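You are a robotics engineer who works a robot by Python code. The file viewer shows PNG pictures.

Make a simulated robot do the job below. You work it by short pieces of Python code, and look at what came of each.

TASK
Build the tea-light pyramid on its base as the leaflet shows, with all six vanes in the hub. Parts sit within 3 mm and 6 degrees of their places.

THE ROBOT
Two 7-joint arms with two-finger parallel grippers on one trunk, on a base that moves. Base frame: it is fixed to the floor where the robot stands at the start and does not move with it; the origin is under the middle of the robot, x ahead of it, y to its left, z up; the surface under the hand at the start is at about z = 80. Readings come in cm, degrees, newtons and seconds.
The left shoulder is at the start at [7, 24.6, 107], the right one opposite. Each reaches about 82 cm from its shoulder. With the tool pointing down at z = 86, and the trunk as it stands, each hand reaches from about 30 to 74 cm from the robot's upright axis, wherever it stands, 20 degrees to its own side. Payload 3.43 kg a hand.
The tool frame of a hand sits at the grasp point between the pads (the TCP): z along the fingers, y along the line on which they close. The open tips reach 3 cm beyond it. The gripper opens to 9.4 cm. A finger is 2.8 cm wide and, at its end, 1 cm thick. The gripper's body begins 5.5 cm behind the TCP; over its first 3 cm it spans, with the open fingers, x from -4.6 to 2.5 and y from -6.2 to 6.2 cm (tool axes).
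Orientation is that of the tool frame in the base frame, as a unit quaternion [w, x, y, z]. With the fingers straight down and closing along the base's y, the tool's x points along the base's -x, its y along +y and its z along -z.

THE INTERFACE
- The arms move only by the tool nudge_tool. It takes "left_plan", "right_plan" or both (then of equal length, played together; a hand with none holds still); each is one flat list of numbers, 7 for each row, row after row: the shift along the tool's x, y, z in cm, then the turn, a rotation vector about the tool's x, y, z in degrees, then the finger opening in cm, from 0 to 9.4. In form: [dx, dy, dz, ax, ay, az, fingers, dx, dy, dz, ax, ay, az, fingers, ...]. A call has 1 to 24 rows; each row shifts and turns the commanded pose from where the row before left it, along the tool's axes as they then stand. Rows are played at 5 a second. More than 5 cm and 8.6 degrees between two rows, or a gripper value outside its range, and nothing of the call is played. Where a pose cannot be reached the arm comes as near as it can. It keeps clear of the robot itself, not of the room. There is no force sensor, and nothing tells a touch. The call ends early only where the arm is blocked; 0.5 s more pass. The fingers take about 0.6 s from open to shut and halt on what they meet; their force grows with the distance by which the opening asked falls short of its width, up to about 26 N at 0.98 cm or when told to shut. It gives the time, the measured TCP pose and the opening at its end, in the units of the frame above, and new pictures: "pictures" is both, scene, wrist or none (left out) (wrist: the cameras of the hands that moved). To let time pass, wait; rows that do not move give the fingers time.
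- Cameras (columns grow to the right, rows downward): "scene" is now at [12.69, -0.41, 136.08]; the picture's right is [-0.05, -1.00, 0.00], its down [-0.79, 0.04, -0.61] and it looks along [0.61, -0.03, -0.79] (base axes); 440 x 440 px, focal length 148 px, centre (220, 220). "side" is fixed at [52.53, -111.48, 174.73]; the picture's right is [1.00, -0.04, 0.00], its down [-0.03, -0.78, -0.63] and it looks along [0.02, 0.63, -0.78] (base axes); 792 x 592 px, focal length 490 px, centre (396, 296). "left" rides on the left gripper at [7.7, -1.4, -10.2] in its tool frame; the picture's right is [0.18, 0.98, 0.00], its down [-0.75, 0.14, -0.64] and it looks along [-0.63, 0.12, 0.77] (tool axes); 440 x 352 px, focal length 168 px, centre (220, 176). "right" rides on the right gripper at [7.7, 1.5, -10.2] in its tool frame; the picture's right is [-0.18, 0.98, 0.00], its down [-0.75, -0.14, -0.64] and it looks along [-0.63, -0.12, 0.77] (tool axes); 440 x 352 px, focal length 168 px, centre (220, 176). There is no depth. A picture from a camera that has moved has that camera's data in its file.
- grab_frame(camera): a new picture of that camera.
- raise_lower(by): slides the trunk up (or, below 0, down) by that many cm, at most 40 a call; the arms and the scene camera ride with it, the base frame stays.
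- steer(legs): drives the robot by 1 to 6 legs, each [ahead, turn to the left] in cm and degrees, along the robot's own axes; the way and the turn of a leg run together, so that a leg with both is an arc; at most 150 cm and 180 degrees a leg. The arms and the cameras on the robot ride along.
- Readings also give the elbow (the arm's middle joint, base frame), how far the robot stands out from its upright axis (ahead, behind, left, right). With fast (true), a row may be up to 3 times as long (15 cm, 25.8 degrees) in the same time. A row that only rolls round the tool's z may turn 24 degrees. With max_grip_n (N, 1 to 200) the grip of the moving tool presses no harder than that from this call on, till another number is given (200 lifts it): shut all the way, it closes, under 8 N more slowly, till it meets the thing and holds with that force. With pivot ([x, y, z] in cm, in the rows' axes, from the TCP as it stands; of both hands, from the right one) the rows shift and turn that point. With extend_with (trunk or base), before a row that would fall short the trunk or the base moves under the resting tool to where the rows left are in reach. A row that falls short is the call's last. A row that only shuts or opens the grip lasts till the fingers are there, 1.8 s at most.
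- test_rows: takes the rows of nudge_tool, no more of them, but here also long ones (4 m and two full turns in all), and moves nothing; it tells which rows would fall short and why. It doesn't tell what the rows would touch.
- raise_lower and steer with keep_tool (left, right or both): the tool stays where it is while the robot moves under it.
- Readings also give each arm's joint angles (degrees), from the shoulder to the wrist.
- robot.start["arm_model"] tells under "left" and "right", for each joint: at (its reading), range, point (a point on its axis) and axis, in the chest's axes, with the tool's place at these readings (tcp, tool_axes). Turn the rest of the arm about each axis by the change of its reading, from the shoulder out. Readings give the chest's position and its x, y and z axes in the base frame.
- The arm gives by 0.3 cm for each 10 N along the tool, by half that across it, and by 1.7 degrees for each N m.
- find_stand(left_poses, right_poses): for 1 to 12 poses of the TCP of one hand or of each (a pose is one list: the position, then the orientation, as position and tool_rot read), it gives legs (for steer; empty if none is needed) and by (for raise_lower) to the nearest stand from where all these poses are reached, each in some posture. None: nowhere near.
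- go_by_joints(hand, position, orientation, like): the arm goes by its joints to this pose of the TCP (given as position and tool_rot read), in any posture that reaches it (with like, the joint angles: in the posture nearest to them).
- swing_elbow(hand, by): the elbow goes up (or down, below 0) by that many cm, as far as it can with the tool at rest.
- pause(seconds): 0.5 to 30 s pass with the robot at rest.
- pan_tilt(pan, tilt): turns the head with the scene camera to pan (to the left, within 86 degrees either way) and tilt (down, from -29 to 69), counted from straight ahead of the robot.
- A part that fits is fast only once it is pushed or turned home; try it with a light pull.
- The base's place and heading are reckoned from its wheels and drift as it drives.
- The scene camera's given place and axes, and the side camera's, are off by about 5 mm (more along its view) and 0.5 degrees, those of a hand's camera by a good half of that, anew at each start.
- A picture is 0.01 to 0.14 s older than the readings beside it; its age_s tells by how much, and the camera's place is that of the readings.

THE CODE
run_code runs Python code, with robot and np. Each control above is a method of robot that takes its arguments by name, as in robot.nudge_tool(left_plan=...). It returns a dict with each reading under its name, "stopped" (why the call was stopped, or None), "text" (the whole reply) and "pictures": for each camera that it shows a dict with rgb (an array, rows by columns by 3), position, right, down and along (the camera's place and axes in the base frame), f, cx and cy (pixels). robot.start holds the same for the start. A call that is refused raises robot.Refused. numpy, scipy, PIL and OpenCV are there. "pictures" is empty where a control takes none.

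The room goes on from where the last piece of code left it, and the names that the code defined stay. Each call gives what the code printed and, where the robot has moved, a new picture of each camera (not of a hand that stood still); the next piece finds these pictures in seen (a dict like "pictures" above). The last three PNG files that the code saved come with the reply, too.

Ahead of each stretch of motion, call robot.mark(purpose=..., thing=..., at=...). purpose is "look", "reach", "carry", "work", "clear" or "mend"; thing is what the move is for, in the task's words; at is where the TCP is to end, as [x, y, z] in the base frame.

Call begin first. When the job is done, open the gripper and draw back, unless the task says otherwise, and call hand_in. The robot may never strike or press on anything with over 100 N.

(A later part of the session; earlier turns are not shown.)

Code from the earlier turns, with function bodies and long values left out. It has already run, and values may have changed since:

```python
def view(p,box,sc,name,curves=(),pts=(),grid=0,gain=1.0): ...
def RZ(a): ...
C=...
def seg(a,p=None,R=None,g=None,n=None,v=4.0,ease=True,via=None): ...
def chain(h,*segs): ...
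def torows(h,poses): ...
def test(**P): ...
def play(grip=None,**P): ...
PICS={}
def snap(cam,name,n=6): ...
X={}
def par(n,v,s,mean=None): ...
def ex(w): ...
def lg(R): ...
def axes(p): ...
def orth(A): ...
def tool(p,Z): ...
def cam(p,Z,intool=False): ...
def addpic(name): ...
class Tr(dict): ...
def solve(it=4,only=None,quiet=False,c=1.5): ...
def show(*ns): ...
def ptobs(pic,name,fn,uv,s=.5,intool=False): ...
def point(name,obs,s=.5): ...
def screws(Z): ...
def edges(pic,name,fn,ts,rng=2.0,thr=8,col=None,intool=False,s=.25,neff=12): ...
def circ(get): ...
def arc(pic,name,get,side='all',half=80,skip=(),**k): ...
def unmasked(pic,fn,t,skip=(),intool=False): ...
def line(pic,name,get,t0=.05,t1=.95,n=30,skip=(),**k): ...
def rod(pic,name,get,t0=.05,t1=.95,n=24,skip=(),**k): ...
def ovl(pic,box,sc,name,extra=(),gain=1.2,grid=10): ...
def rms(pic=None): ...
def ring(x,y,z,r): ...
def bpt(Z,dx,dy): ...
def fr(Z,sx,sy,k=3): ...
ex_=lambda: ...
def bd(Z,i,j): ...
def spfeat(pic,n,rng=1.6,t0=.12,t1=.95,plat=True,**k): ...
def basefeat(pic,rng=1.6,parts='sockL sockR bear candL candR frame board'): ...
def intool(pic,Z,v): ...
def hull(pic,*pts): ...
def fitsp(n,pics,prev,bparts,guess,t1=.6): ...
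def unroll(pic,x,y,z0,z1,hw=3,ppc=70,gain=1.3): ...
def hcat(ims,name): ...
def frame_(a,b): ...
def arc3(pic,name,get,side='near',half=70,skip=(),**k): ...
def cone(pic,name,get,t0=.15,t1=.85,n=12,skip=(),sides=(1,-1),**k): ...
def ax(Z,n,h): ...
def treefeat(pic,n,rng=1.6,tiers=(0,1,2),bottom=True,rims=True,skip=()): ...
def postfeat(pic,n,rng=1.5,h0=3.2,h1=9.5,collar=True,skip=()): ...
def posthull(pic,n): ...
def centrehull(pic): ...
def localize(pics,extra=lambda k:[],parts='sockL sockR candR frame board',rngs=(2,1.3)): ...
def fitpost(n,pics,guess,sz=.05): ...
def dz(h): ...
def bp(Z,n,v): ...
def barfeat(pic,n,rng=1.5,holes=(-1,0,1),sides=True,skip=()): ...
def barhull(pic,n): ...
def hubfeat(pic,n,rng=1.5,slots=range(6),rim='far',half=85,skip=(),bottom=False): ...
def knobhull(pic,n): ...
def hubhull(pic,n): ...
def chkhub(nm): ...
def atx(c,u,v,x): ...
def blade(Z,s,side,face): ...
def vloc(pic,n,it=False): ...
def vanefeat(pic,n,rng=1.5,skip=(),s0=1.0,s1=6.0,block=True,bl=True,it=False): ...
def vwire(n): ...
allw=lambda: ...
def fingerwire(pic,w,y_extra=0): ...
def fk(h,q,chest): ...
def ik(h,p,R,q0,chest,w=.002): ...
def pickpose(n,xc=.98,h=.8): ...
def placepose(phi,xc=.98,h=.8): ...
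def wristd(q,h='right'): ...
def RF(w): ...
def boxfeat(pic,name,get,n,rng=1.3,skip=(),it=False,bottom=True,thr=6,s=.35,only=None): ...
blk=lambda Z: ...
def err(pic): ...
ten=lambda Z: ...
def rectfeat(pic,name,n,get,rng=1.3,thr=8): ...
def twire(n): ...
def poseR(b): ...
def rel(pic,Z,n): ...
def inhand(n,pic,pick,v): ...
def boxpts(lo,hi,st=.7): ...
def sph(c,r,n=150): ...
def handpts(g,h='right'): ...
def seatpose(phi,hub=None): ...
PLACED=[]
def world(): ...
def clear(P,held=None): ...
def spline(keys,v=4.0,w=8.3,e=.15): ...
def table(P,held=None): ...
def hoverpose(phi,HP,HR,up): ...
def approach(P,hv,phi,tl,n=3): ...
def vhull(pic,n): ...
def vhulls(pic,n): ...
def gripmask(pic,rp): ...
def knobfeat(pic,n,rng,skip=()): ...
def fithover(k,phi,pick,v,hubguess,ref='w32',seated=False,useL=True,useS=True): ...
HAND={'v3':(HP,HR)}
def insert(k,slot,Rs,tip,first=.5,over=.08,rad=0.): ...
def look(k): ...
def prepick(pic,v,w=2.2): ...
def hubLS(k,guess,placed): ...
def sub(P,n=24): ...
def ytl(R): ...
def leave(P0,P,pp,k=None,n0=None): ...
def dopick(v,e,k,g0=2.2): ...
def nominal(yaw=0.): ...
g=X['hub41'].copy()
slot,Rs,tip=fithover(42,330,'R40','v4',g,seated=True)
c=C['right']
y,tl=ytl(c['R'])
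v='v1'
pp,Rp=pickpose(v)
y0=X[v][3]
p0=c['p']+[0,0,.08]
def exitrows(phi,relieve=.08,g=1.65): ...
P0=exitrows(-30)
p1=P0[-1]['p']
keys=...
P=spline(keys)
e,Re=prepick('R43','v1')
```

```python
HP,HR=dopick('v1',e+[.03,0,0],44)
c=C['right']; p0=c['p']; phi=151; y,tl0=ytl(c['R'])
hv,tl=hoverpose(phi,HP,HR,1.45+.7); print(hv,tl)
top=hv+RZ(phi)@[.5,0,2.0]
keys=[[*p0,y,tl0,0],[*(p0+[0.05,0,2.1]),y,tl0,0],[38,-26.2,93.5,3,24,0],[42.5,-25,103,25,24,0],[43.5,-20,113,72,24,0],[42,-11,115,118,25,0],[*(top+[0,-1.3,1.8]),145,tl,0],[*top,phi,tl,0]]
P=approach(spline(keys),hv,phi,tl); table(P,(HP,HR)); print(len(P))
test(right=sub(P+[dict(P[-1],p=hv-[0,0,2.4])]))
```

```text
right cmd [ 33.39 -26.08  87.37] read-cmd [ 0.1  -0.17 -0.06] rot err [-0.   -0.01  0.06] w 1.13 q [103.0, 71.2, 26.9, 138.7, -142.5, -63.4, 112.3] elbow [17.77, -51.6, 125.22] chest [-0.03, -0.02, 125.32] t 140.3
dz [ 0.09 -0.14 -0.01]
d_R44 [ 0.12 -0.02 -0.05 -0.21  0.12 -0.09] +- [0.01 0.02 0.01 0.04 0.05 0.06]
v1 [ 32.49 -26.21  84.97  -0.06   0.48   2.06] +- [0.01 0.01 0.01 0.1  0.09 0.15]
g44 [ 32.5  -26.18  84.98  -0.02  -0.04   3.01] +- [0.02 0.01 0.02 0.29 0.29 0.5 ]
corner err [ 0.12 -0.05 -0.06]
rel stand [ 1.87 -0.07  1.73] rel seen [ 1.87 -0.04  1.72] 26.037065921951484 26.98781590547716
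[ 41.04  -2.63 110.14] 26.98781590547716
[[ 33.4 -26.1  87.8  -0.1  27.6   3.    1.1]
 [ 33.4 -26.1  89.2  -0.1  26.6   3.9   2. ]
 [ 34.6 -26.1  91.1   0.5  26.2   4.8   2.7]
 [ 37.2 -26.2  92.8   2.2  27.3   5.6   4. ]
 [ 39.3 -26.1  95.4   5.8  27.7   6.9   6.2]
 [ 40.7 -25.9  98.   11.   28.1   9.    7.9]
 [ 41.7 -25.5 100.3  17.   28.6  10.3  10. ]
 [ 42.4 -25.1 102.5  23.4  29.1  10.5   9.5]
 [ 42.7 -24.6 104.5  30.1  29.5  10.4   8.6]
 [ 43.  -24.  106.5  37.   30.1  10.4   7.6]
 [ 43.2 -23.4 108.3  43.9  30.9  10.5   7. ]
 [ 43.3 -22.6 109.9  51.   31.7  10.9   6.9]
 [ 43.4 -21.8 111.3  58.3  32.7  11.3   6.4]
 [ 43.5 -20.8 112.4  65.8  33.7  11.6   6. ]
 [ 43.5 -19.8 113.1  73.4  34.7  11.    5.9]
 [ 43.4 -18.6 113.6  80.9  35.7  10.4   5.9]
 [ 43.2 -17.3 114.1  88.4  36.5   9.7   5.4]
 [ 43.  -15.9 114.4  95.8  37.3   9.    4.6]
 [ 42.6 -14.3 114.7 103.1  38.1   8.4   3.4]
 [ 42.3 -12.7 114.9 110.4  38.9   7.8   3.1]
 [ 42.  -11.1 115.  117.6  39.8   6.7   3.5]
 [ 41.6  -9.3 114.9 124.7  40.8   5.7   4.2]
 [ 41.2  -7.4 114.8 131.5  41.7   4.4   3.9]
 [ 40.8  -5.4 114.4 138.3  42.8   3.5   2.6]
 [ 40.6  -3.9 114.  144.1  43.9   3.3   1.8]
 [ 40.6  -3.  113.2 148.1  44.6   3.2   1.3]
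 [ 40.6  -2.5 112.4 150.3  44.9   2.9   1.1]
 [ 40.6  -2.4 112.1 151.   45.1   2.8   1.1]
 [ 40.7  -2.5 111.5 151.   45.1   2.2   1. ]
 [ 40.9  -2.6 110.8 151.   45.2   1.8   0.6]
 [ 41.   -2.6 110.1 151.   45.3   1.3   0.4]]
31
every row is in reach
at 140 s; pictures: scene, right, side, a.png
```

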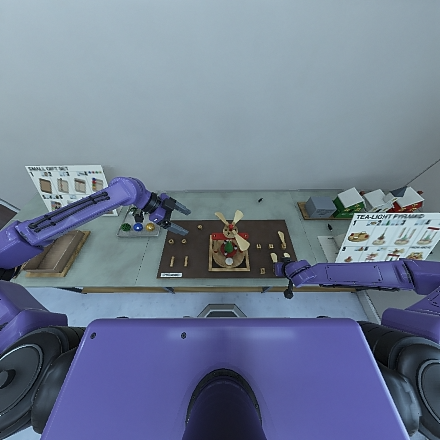

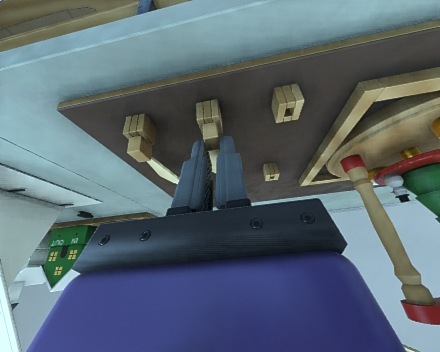

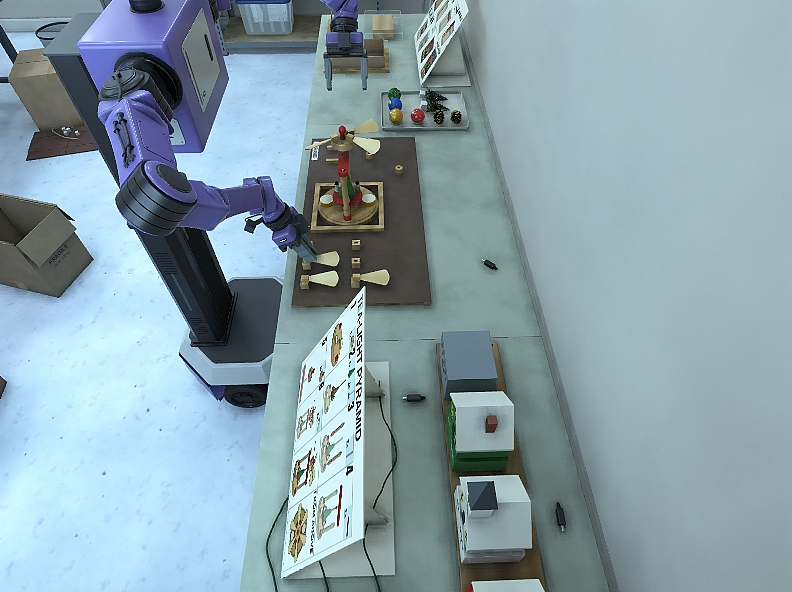

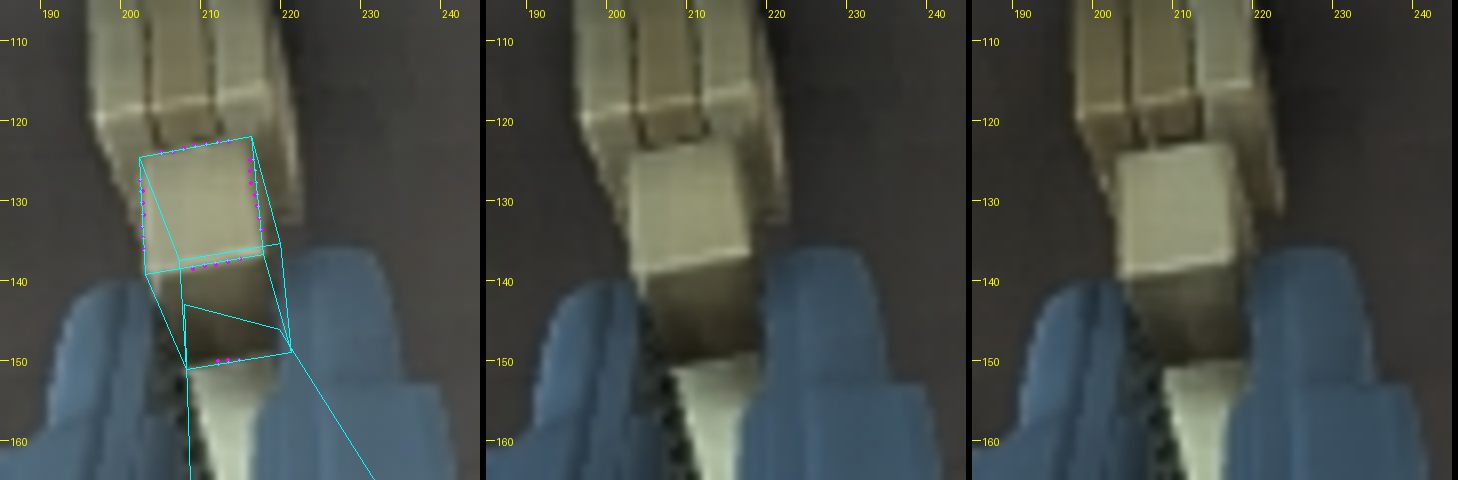

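```python
HP=HP*[1,.3,1]; HAND['v1']=(HP,HR)
keys=[[*p0,y,tl0,0],[*(p0+[0.05,0,2.2]),y,tl0,0],[38,-26.2,93.5,3,24,0],[42.5,-25,103,25,24,0],[43.3,-20,113.3,72,24,0],[41.5,-11,115.5,118,25,0],[*(top+[-.4,-1.1,2.2]),145,tl,0],[*top,phi,tl,0]]
P=approach(spline(keys),hv,phi,tl); print(clear(P,(HP,HR)).round(1).T)
robot.mark(purpose="carry",thing="vane",at=[float(x) for x in hv-[0,0,2.1]])
r=play(right=P[:-7]) ; r=play(right=P[-7:]) if not r['stopped'] else r
look(45)
g=np.r_[43.05,-3.68,104.1,1.0,1,1.5]
slot,Rs,tip=fithover(45,150,'R44','v1',g)
```

```text
[[ 3.   3.9  4.8  5.6  6.9  9.  10.3 10.5 10.4 10.4 10.6 11.  11.5 11.5 11.  10.4  9.8  9.1  8.6  8.1  7.1  6.1  4.8  4.   3.9  3.5  3.   2.8  2.2  1.8  1.3]
 [ 1.1  2.   2.7  4.1  6.2  7.9 10.   9.5  8.6  7.6  7.   7.   6.6  6.3  6.2  6.2  5.7  4.8  3.8  3.7  4.2  4.9  4.2  3.   2.3  1.6  1.2  1.1  1.   0.6  0.4]]
right cmd [ 40.35  -5.1  114.86] read-cmd [ 0.   -0.09 -0.1 ] rot err [ 0.23 -0.25  0.21] w 1.13 q [118.2, 36.1, 68.5, 106.1, -16.6, -88.5, -55.0] elbow [29.75, -39.4, 136.48] chest [0.14, 0.09, 125.47] t 145.6
right cmd [ 41.04  -2.63 110.14] read-cmd [-0.15 -0.07 -0.01] rot err [-0.12  0.02  0.21] w 1.13 q [110.9, 27.5, 68.4, 99.1, -18.7, -90.2, -65.5] elbow [32.53, -35.58, 134.07] chest [0.14, 0.08, 125.47] t 147.4
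hub45 [ 43.08  -3.74 104.11   1.07   0.54   1.74] +- [0.02 0.04 0.02 0.56 0.32 0.35]
w45 [ 41.71  -3.13 107.8  150.95  -0.08   0.14] +- [0.03 0.04 0.03 0.31 0.31 0.45]
d_R45 [-0.1  -0.05  0.06 -0.38  0.19  0.03] +- [0.03 0.04 0.03 0.13 0.11 0.12]
tenon tip - slot (radial, tangential, up): [0.2  0.13 0.83]  turn of vane against slot (roll,pitch,yaw): [-0.48  1.92 -0.13]
at 147 s; pictures: scene, right, side, a.png, b.png
```

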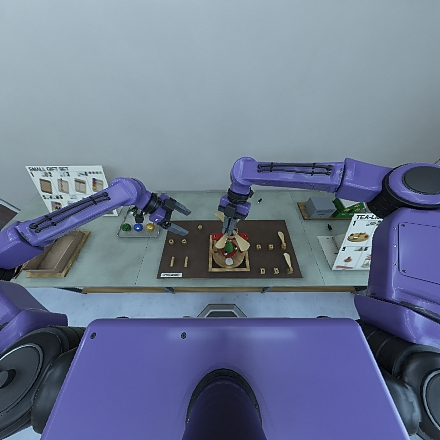

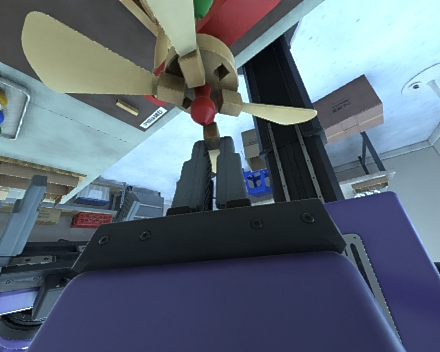

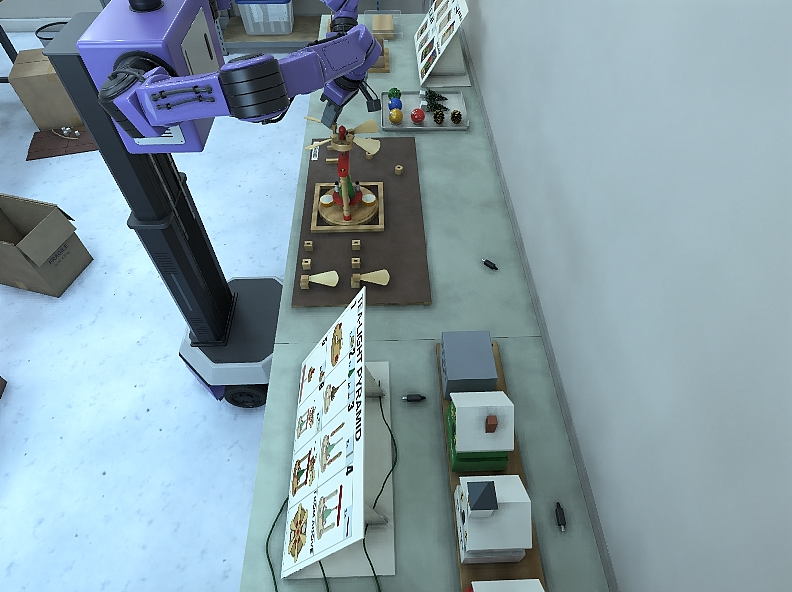

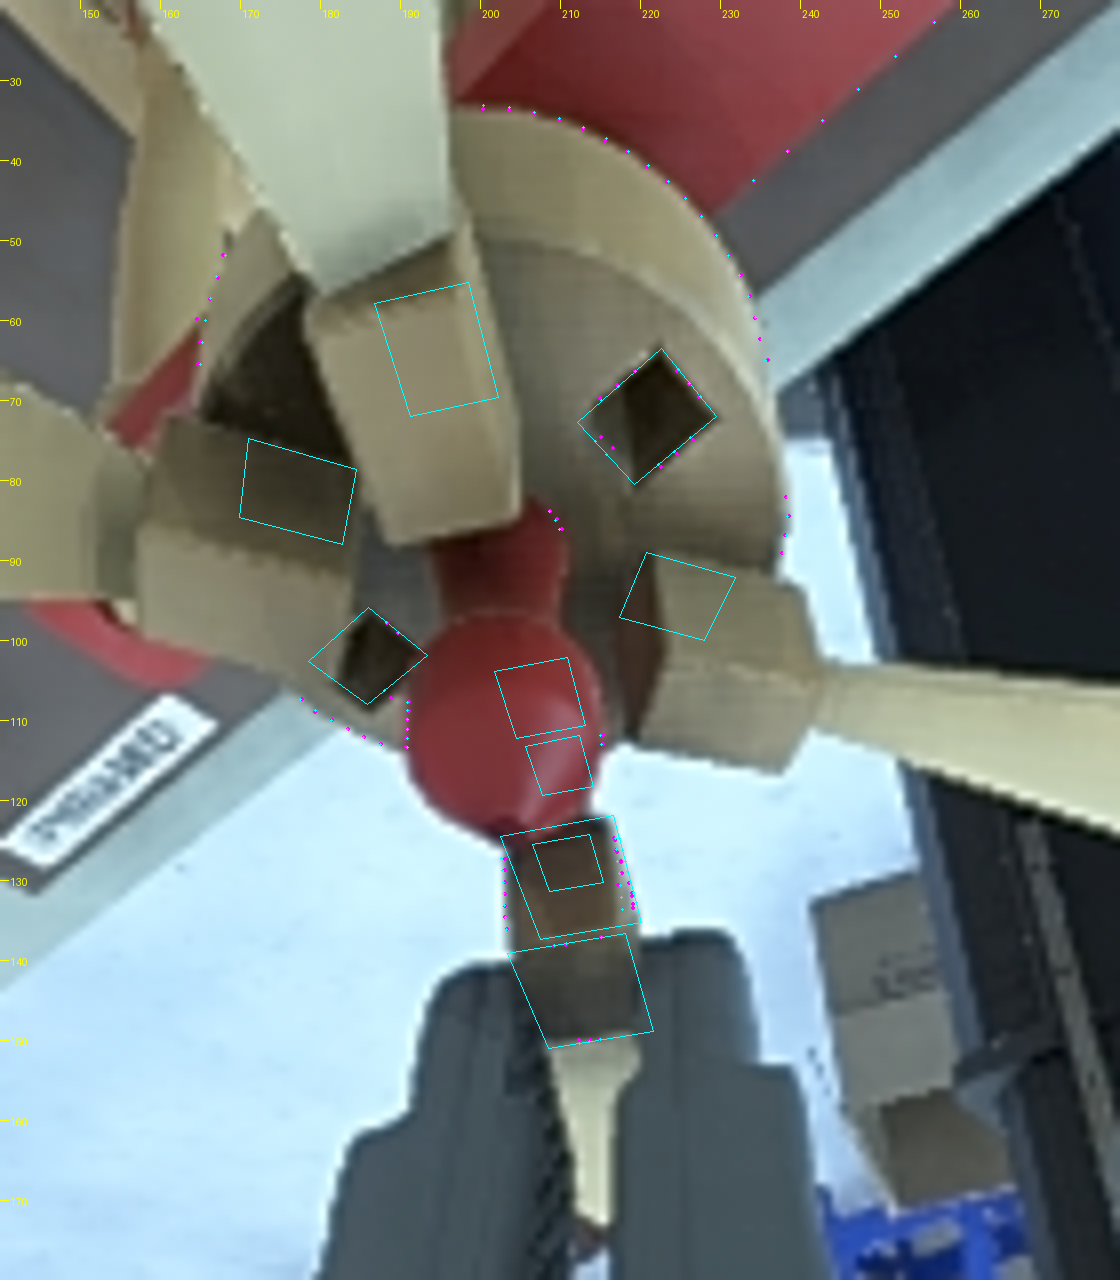

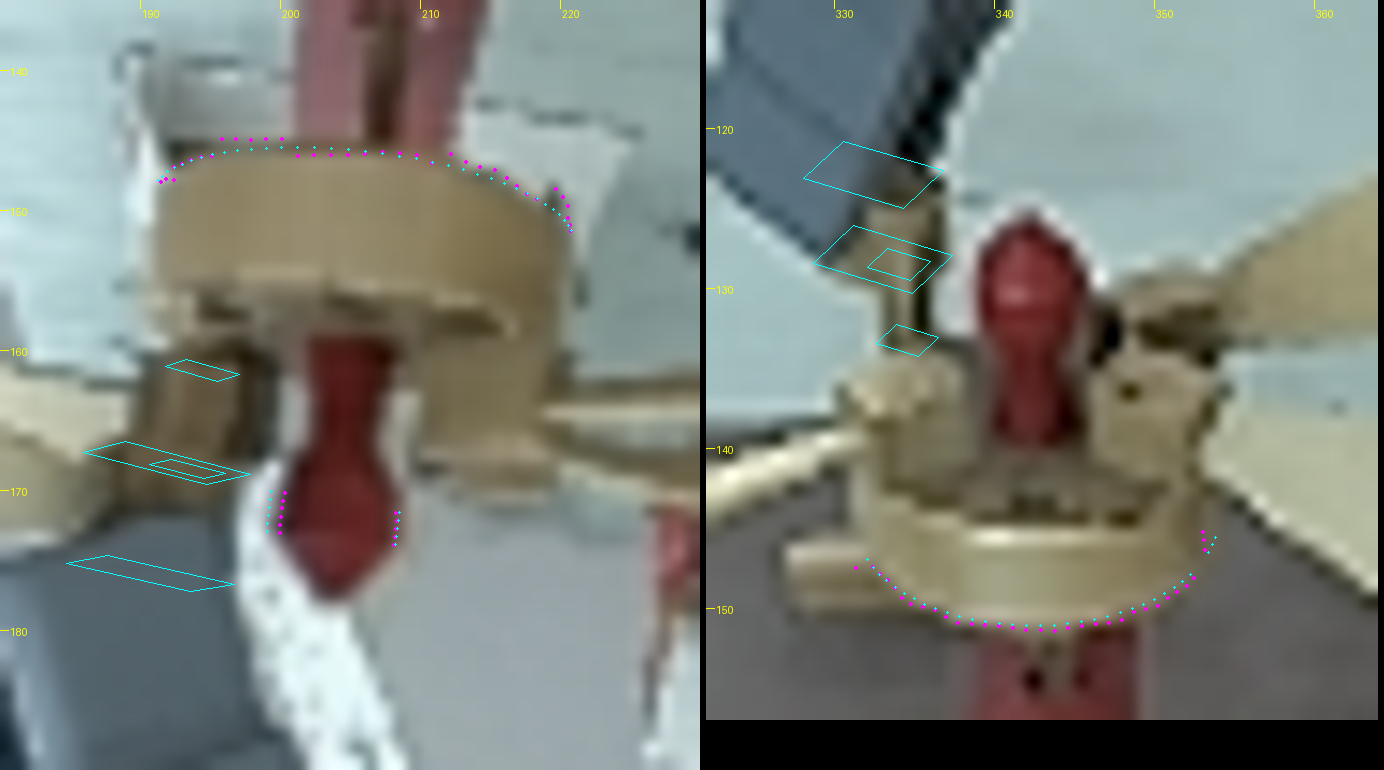

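```python
full=insert(45,slot,Rs,tip,first=.5,over=.06,rad=.03)
look(46)
g=X['hub45'].copy(); g[4:]=[-.5,-1]
slot,Rs,tip=fithover(46,150,'R44','v1',g,seated=True)
```

```text
right cmd [ 41.31  -2.61 108.81] read-cmd [-0.12 -0.16 -0.02] rot err [ 0.14 -0.06  0.27] w 1.13 q [109.2, 27.2, 67.8, 98.0, -19.2, -89.4, -67.1] elbow [32.77, -35.5, 133.42] chest [0.12, 0.07, 125.47] t 149.0
after entry [-0.11 -0.09  0.03]
right cmd [ 41.28  -2.6  107.91] read-cmd [-0.   -0.05  0.13] rot err [ 0.16 -0.3   0.12] w 1.13 q [107.9, 27.2, 68.3, 97.8, -20.4, -89.2, -66.9] elbow [32.72, -35.21, 132.8] chest [-0.09, 0.0, 125.49] t 150.0
seated [ 0.02 -0.01  0.18]
hub46 [ 43.08  -3.69 104.1    1.89   0.24  -0.35] +- [0.02 0.02 0.02 0.56 0.31 0.37]
w46 [ 41.95  -3.1  105.73 151.03   0.16  -1.03] +- [0.03 0.02 0.04 0.32 0.32 0.51]
d_R46 [-0.07 -0.05  0.23 -0.25 -0.04 -0.2 ] +- [0.03 0.02 0.03 0.12 0.12 0.11]
tenon tip - slot (radial, tangential, up): [ 0.01  0.02 -1.14]  turn of vane against slot (roll,pitch,yaw): [ 0.54 -1.21 -0.87]
at 150 s; pictures: scene, right, side, a.png, b.png
```

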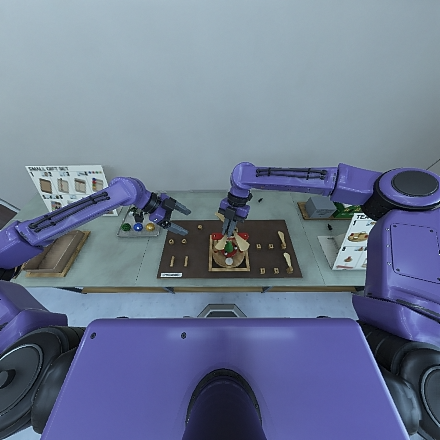

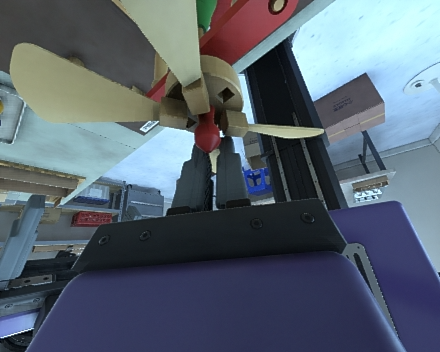

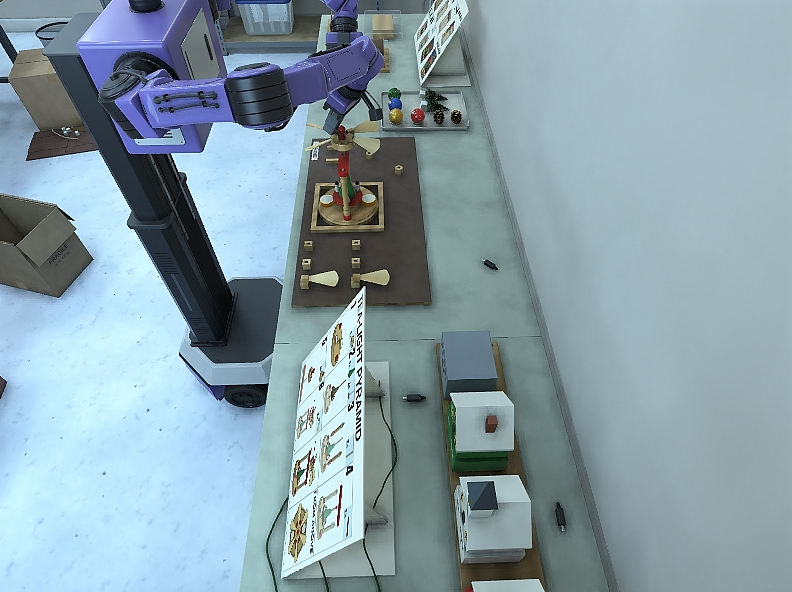

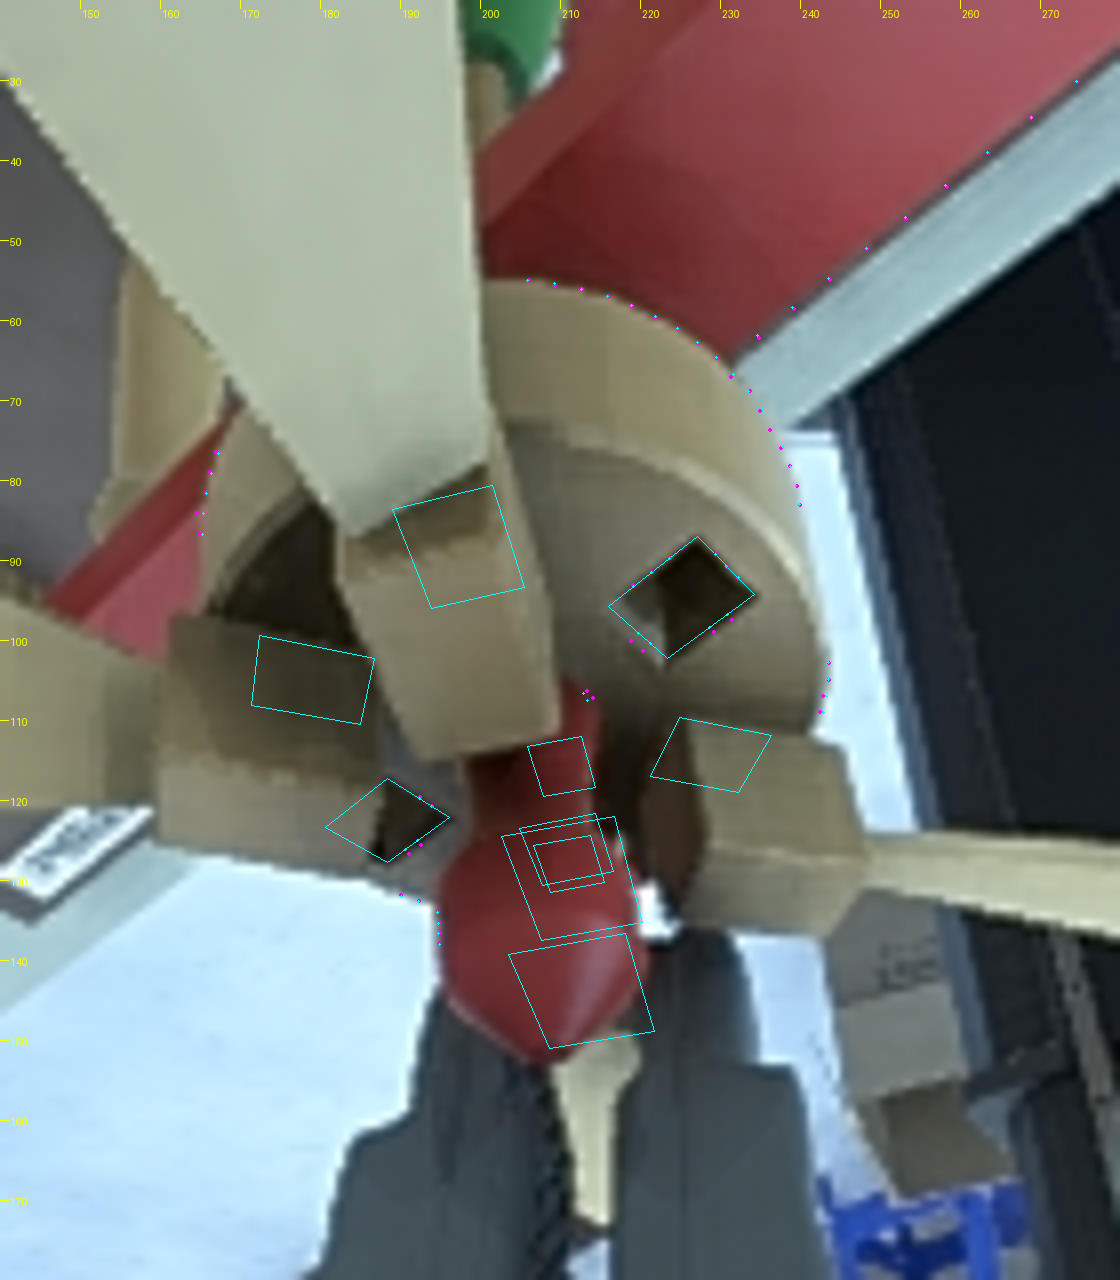

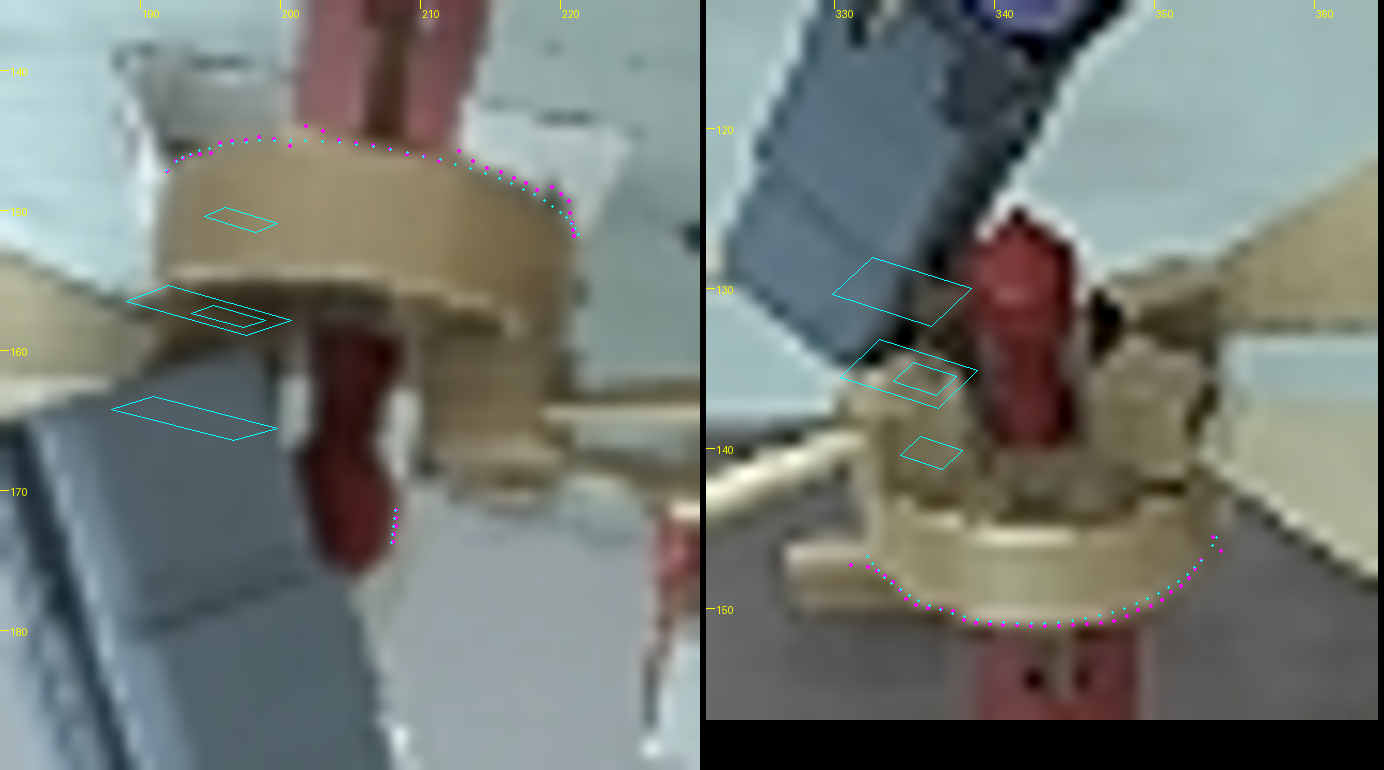

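```python
PLACED.append(150); nominal(1.5)
c=C['right']; y,tl=ytl(c['R']); print(y,tl)
v='v2'; pp,Rp=pickpose(v); y0=X[v][3]
P0=exitrows(150,relieve=.15); p1=P0[-1]['p']
keys=[[*p1,y,tl,1.65],[*(p1+RZ(150)@[.3,0,2.0]),y,tl,1.65],[40.2,-5.5,113.3,138,tl,1.8],[42,-14,113,100,25,2.2],[43.5,-24,108.5,52,24,2.2],[41.5,-31,99.5,12,24,2.2],[*(pp+[2.9,0,5.0]),y0+1,24,2.2],[*(pp+[.3,0,2.7]),y0,24,2.2]]
P=spline(keys)
for i,q in enumerate(P): q['g']=1.65 if i<4 else 2.2
table(P0+P); print(len(P))
test(right=P0+sub(P,17)+[dict(P[-1],p=pp),dict(P[-1],p=pp+[0,0,2.1]),dict(P[-1],p=pp+[2,0,4])])
```

```text
151.1177598325103 28.141476011569303
[[ 41.3  -2.6 108.1   0.   45.8   0.   99. ]
 [ 41.3  -2.6 108.1   0.   45.8   0.1  99. ]
 [ 41.2  -2.5 108.8   0.   45.7   0.2  99. ]
 [ 41.   -2.5 109.8   0.   45.6   0.4  99. ]
 [ 41.   -2.4 110.2 151.1  45.5   1.1  99. ]
 [ 40.8  -2.3 111.6 151.1  45.4   2.   99. ]
 [ 40.5  -3.1 112.7 147.8  44.5   2.7  99. ]
 [ 40.3  -4.6 113.2 141.9  43.1   2.7  99. ]
 [ 40.2  -6.3 113.3 134.8  41.6   2.5  99. ]
 [ 40.5  -7.9 113.3 127.5  40.3   3.   99. ]
 [ 40.8  -9.6 113.2 120.3  39.2   4.   99. ]
 [ 41.3 -11.2 113.2 113.1  38.3   4.8  99. ]
 [ 41.7 -12.7 113.1 105.8  37.5   5.7  99. ]
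 [ 42.1 -14.3 113.   98.5  36.6   6.2  99. ]
 [ 42.4 -15.9 112.7  91.2  35.8   6.9  99. ]
 [ 42.7 -17.5 112.2  83.9  35.1   7.7  99. ]
 [ 42.9 -19.  111.5  76.7  34.4   8.5  99. ]
 [ 43.2 -20.5 110.8  69.5  33.7   9.6  99. ]
 [ 43.4 -22.  109.9  62.3  33.1  10.4  99. ]
 [ 43.5 -23.4 108.9  55.1  32.5  10.7  99. ]
 [ 43.5 -24.8 107.9  47.8  31.8  11.1  99. ]
 [ 43.3 -26.1 106.7  40.7  31.2  11.7  99. ]
 [ 43.1 -27.3 105.4  33.6  30.6  12.4  99. ]
 [ 42.8 -28.5 103.9  26.6  30.1  13.3  99. ]
 [ 42.3 -29.7 102.2  19.9  29.7  13.9  99. ]
 [ 41.7 -30.7 100.1  13.6  29.4  11.8  99. ]
 [ 40.6 -31.7  97.7   8.1  29.1   9.4  99. ]
 [ 38.7 -32.4  95.1   3.9  28.5   7.   99. ]
 [ 36.8 -32.7  92.8   1.4  28.1   4.8  99. ]
 [ 35.2 -32.7  91.2   0.4  27.7   3.2  99. ]
 [ 34.1 -32.7  90.4   0.1  27.5   2.2  99. ]
 [ 33.8 -32.7  90.1   0.   27.4   1.9  99. ]]
28
every row is in reach
at 150 s; pictures: scene, side
```

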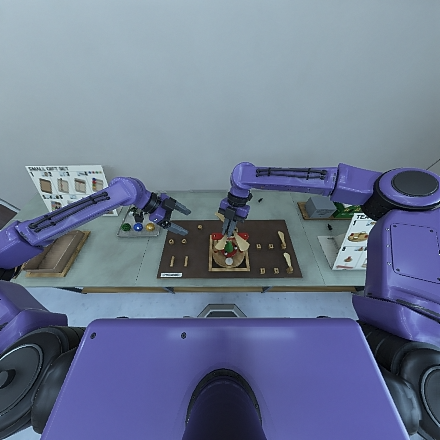

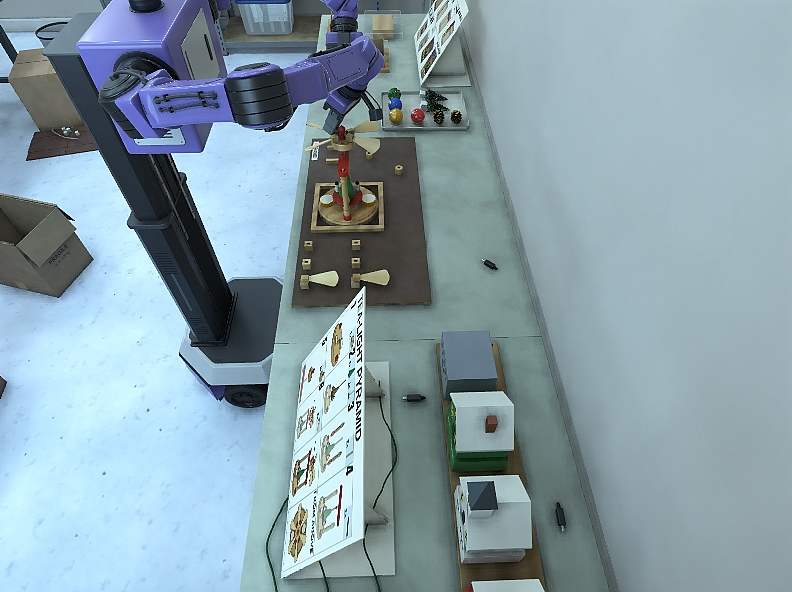

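```python
r=leave(P0,P,pp,n0=4)
look(47)
e,Re=prepick('R47','v2')
ovl('R47',(110,50,290,190),6,'a.png',vwire('v2'))
hcat([view(PICS['L47'],(150,115,270,205),6,None,grid=10),view(PICS['S47'],(295,105,395,180),7.2,None,grid=10)],'b.png')
```

```text
right cmd [ 40.25  -4.56 113.19] read-cmd [ 0.05 -0.05 -0.18] rot err [0.23 0.06 0.  ] w 1.62 q [116.0, 34.3, 67.8, 104.5, -16.1, -88.1, -59.0] elbow [30.32, -38.83, 135.74] chest [-0.05, -0.04, 125.48] t 152.2
right cmd [ 33.76 -32.73  90.08] read-cmd [ 0.14 -0.06 -0.1 ] rot err [-0.02 -0.24  0.08] w 2.22 q [120.9, 108.9, 20.0, 139.4, -129.7, -66.1, 68.7] elbow [1.27, -52.32, 118.95] chest [-0.05, -0.02, 125.51] t 157.5
d_R47 [ 0.13 -0.07 -0.15 -0.19 -0.03  0.08] +- [0.02 0.01 0.02 0.05 0.06 0.07]
v2 [ 32.48 -32.74  84.95   0.23   0.51   1.64] +- [0.01 0.01 0.01 0.11 0.15 0.14]
corner error [ 0.14 -0.1  -0.17] [ 0.05 -0.13  0.2 ]
at 157 s; pictures: scene, right, side, a.png, b.png
```

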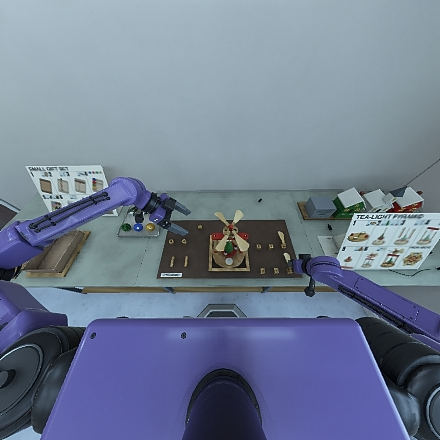

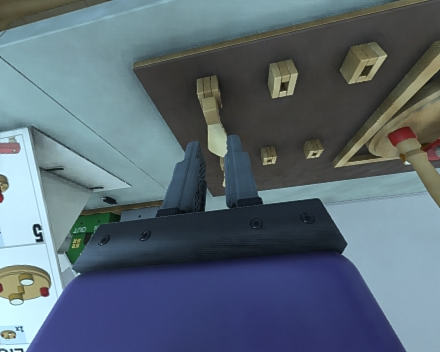

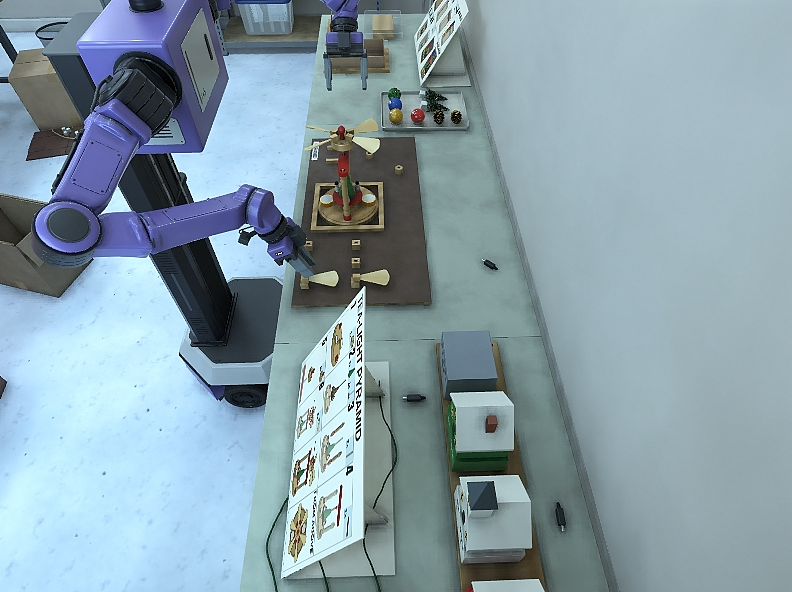

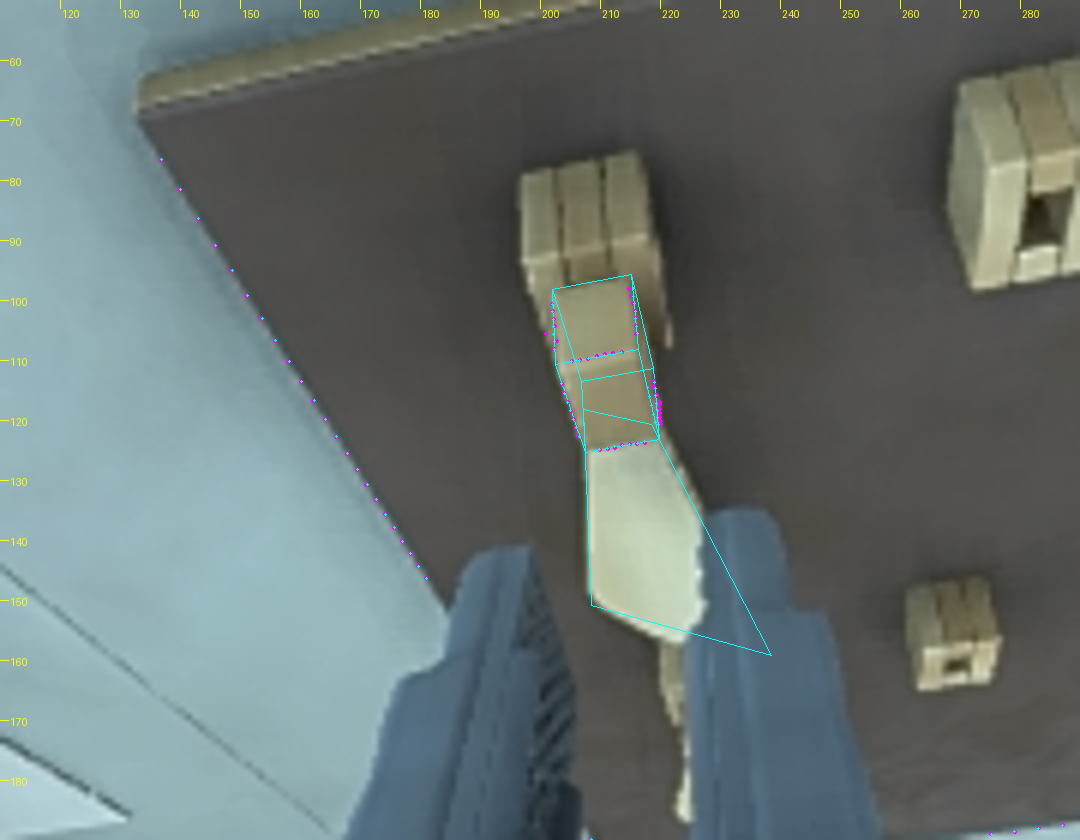

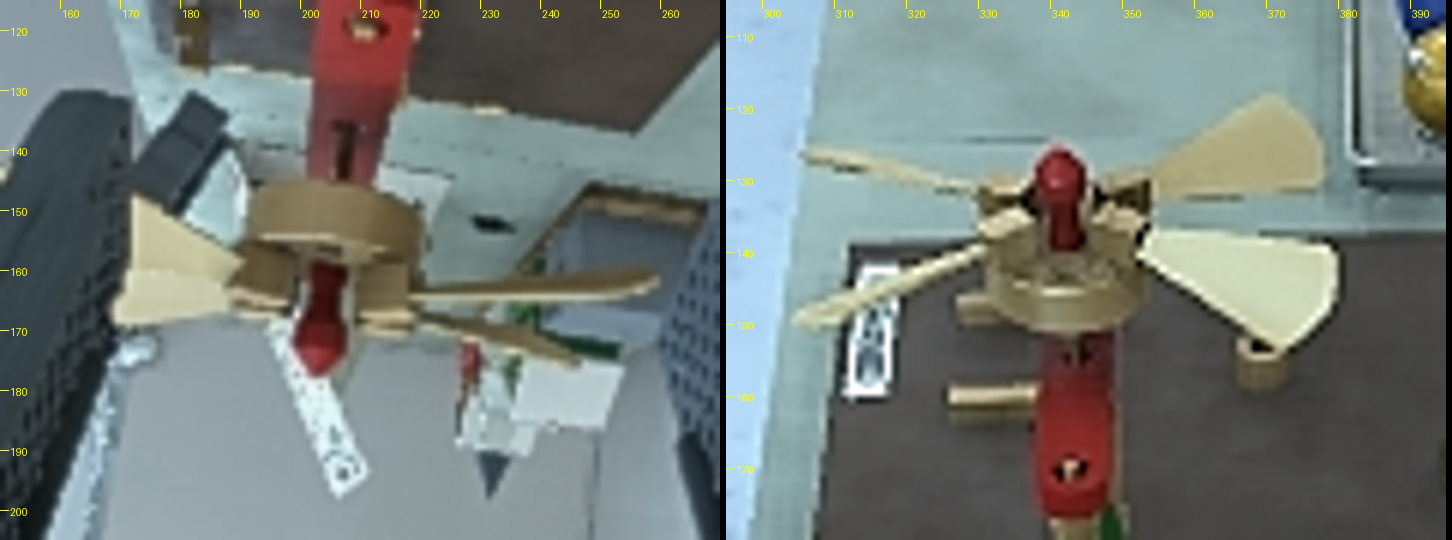

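```python
HP,HR=dopick('v2',e-[.08,0,-.03],48)
c=C['right']; p0=c['p']; phi=91.5; y,tl0=ytl(c['R'])
hv,tl=hoverpose(phi,HP,HR,1.45+.7); print(hv,tl)
top=hv+RZ(phi)@[.5,0,2.0]
keys=[[*p0,y,tl0,0],[*(p0+[0.05,0,2.3]),y,tl0,0],[38,-32,94,4,24,0],[42,-28.5,104,22,24,0],[43,-20,114,50,24.5,0],[43,-9,116.3,75,25.5,0],[*(top+[0,-.8,3.0]),88,tl,0],[*top,phi,tl,0]]
P=approach(spline(keys),hv,phi,tl); table(P,(HP,HR)); print(len(P))
test(right=sub(P+[dict(P[-1],p=hv-[0,0,2.4])]))
```

```text
right cmd [ 33.41 -32.63  87.5 ] read-cmd [0.02 0.03 0.08] rot err [ 0.09 -0.13 -0.1 ] w 1.11 q [125.3, 107.0, 11.2, 136.3, -135.4, -62.2, 71.0] elbow [2.15, -52.53, 118.58] chest [0.05, -0.1, 125.54] t 159.4
dz [ 0.02 -0.04  0.08]
d_R48 [ 0.03 -0.04 -0.04 -0.21  0.01 -0.23] +- [0.06 0.03 0.02 0.09 0.07 0.09]
v2 [ 32.48 -32.74  84.95   0.23   0.51   1.64] +- [0.01 0.01 0.01 0.11 0.15 0.14]
g48 [ 32.48 -32.73  84.96   0.01   0.05   2.8 ] +- [0.02 0.01 0.02 0.29 0.28 0.51]
corner err [ 0.03 -0.08 -0.06]
rel stand [ 1.88 -0.02  1.88] rel seen [ 1.88 -0.01  1.87] 25.728926987910334 26.88364169402905
[ 42.91  -1.52 110.28] 26.88364169402905
[[ 33.4 -32.6  88.1   0.2  28.5   3.2   1.1]
 [ 33.5 -32.6  89.8   0.2  27.4   4.4   2.3]
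 [ 35.3 -32.4  91.9   1.4  27.4   6.3   3.1]
 [ 38.1 -32.   94.1   4.1  28.4   8.2   3.4]
 [ 39.6 -31.3  96.9   8.1  28.4   9.1   5.9]
 [ 40.8 -30.4  99.6  12.9  28.6  11.    8.9]
 [ 41.6 -29.3 102.2  18.2  28.8  13.1  11.4]
 [ 42.1 -28.1 104.7  23.6  29.   13.9  12.3]
 [ 42.4 -26.7 107.2  29.1  29.3  13.3  10.7]
 [ 42.7 -25.1 109.5  34.6  29.7  12.9   9.3]
 [ 42.9 -23.4 111.6  40.2  30.3  12.9   8.5]
 [ 43.  -21.4 113.3  46.1  31.1  12.3   8. ]
 [ 43.  -19.2 114.3  52.3  31.8  11.3   7. ]
 [ 43.  -16.7 115.1  58.3  32.6  10.2   6.6]
 [ 43.  -14.2 115.7  64.2  33.5   9.3   6.1]
 [ 43.  -11.5 116.2  69.9  34.6   7.9   5.6]
 [ 43.   -8.8 116.3  75.5  35.8   6.7   5.2]
 [ 43.   -5.8 116.1  80.5  37.    5.4   3.5]
 [ 42.9  -2.9 115.7  85.5  38.3   4.6   2.4]
 [ 42.9  -1.4 114.4  89.6  39.1   4.    2. ]
 [ 42.9  -1.1 112.8  91.   39.3   3.1   1.2]
 [ 42.9  -1.  112.3  91.5  39.3   2.8   1.1]
 [ 42.9  -1.2 111.6  91.5  39.2   2.3   1. ]
 [ 42.9  -1.4 111.   91.5  39.1   1.8   0.6]
 [ 42.9  -1.5 110.3  91.5  39.    1.3   0.4]]
25
every row is in reach
at 159 s; pictures: scene, right, side, a.png
```

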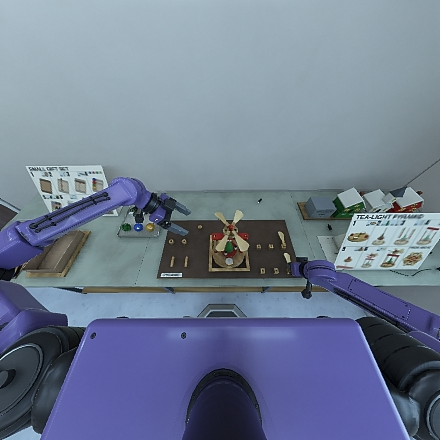

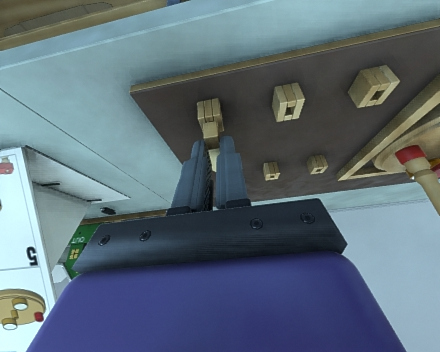

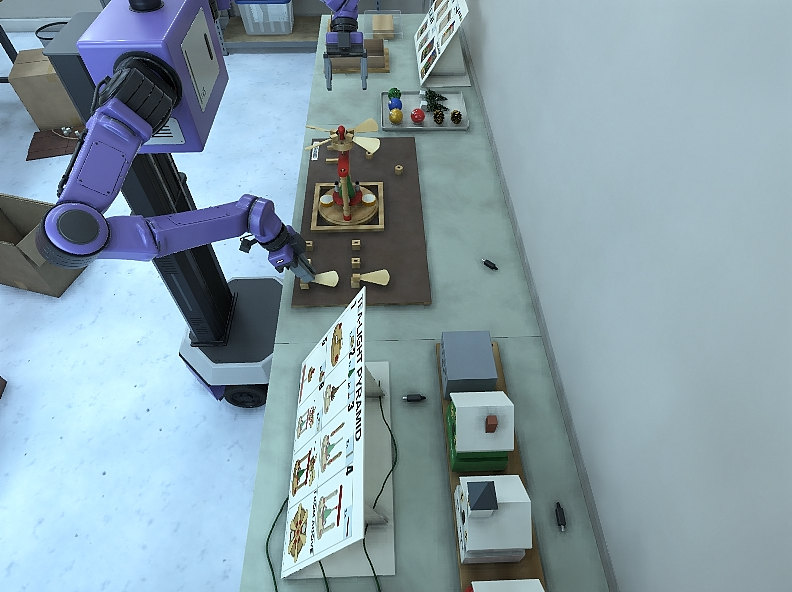

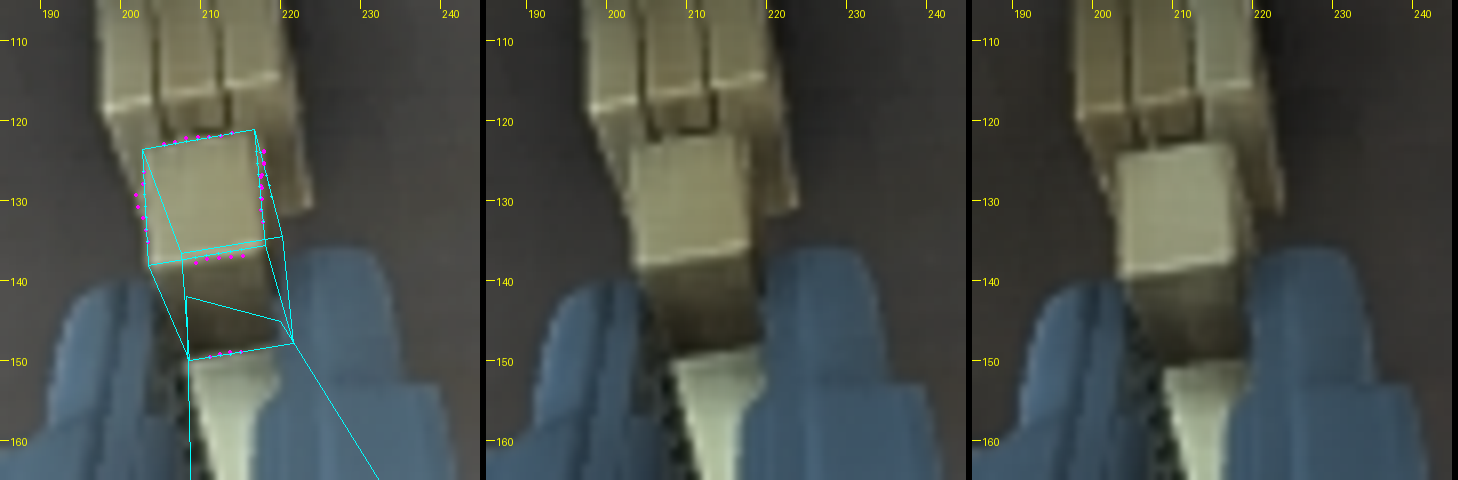

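```python
P=approach(spline(keys),hv,phi,tl,n=2); print(len(P))
robot.mark(purpose="carry",thing="vane",at=[float(x) for x in hv-[0,0,2.1]])
r=play(right=P)
look(49)
g=np.r_[43.05,-3.68,104.1,1.5,0,0]
slot,Rs,tip=fithover(49,90,'R48','v2',g)
```

```text
24
right cmd [ 42.91  -1.52 110.28] read-cmd [-0.02 -0.15 -0.  ] rot err [-0.15 -0.1  -0.03] w 1.11 q [118.5, 36.3, 63.2, 114.8, -45.1, -56.5, -12.2] elbow [29.49, -39.62, 136.07] chest [0.01, 0.1, 125.47] t 164.7
hub49 [ 43.02  -3.73 104.11   2.    -0.28   0.19] +- [0.02 0.04 0.02 0.49 0.42 0.27]
w49 [ 42.89  -2.41 107.76  91.52  -0.05   0.53] +- [0.02 0.05 0.04 0.31 0.31 0.45]
d_R49 [-0.06 -0.03 -0.   -0.32  0.03 -0.11] +- [0.03 0.04 0.04 0.13 0.12 0.13]
tenon tip - slot (radial, tangential, up): [-0.03  0.08  0.87]  turn of vane against slot (roll,pitch,yaw): [-0.24  0.25 -0.49]
at 165 s; pictures: scene, right, side, a.png, b.png
```

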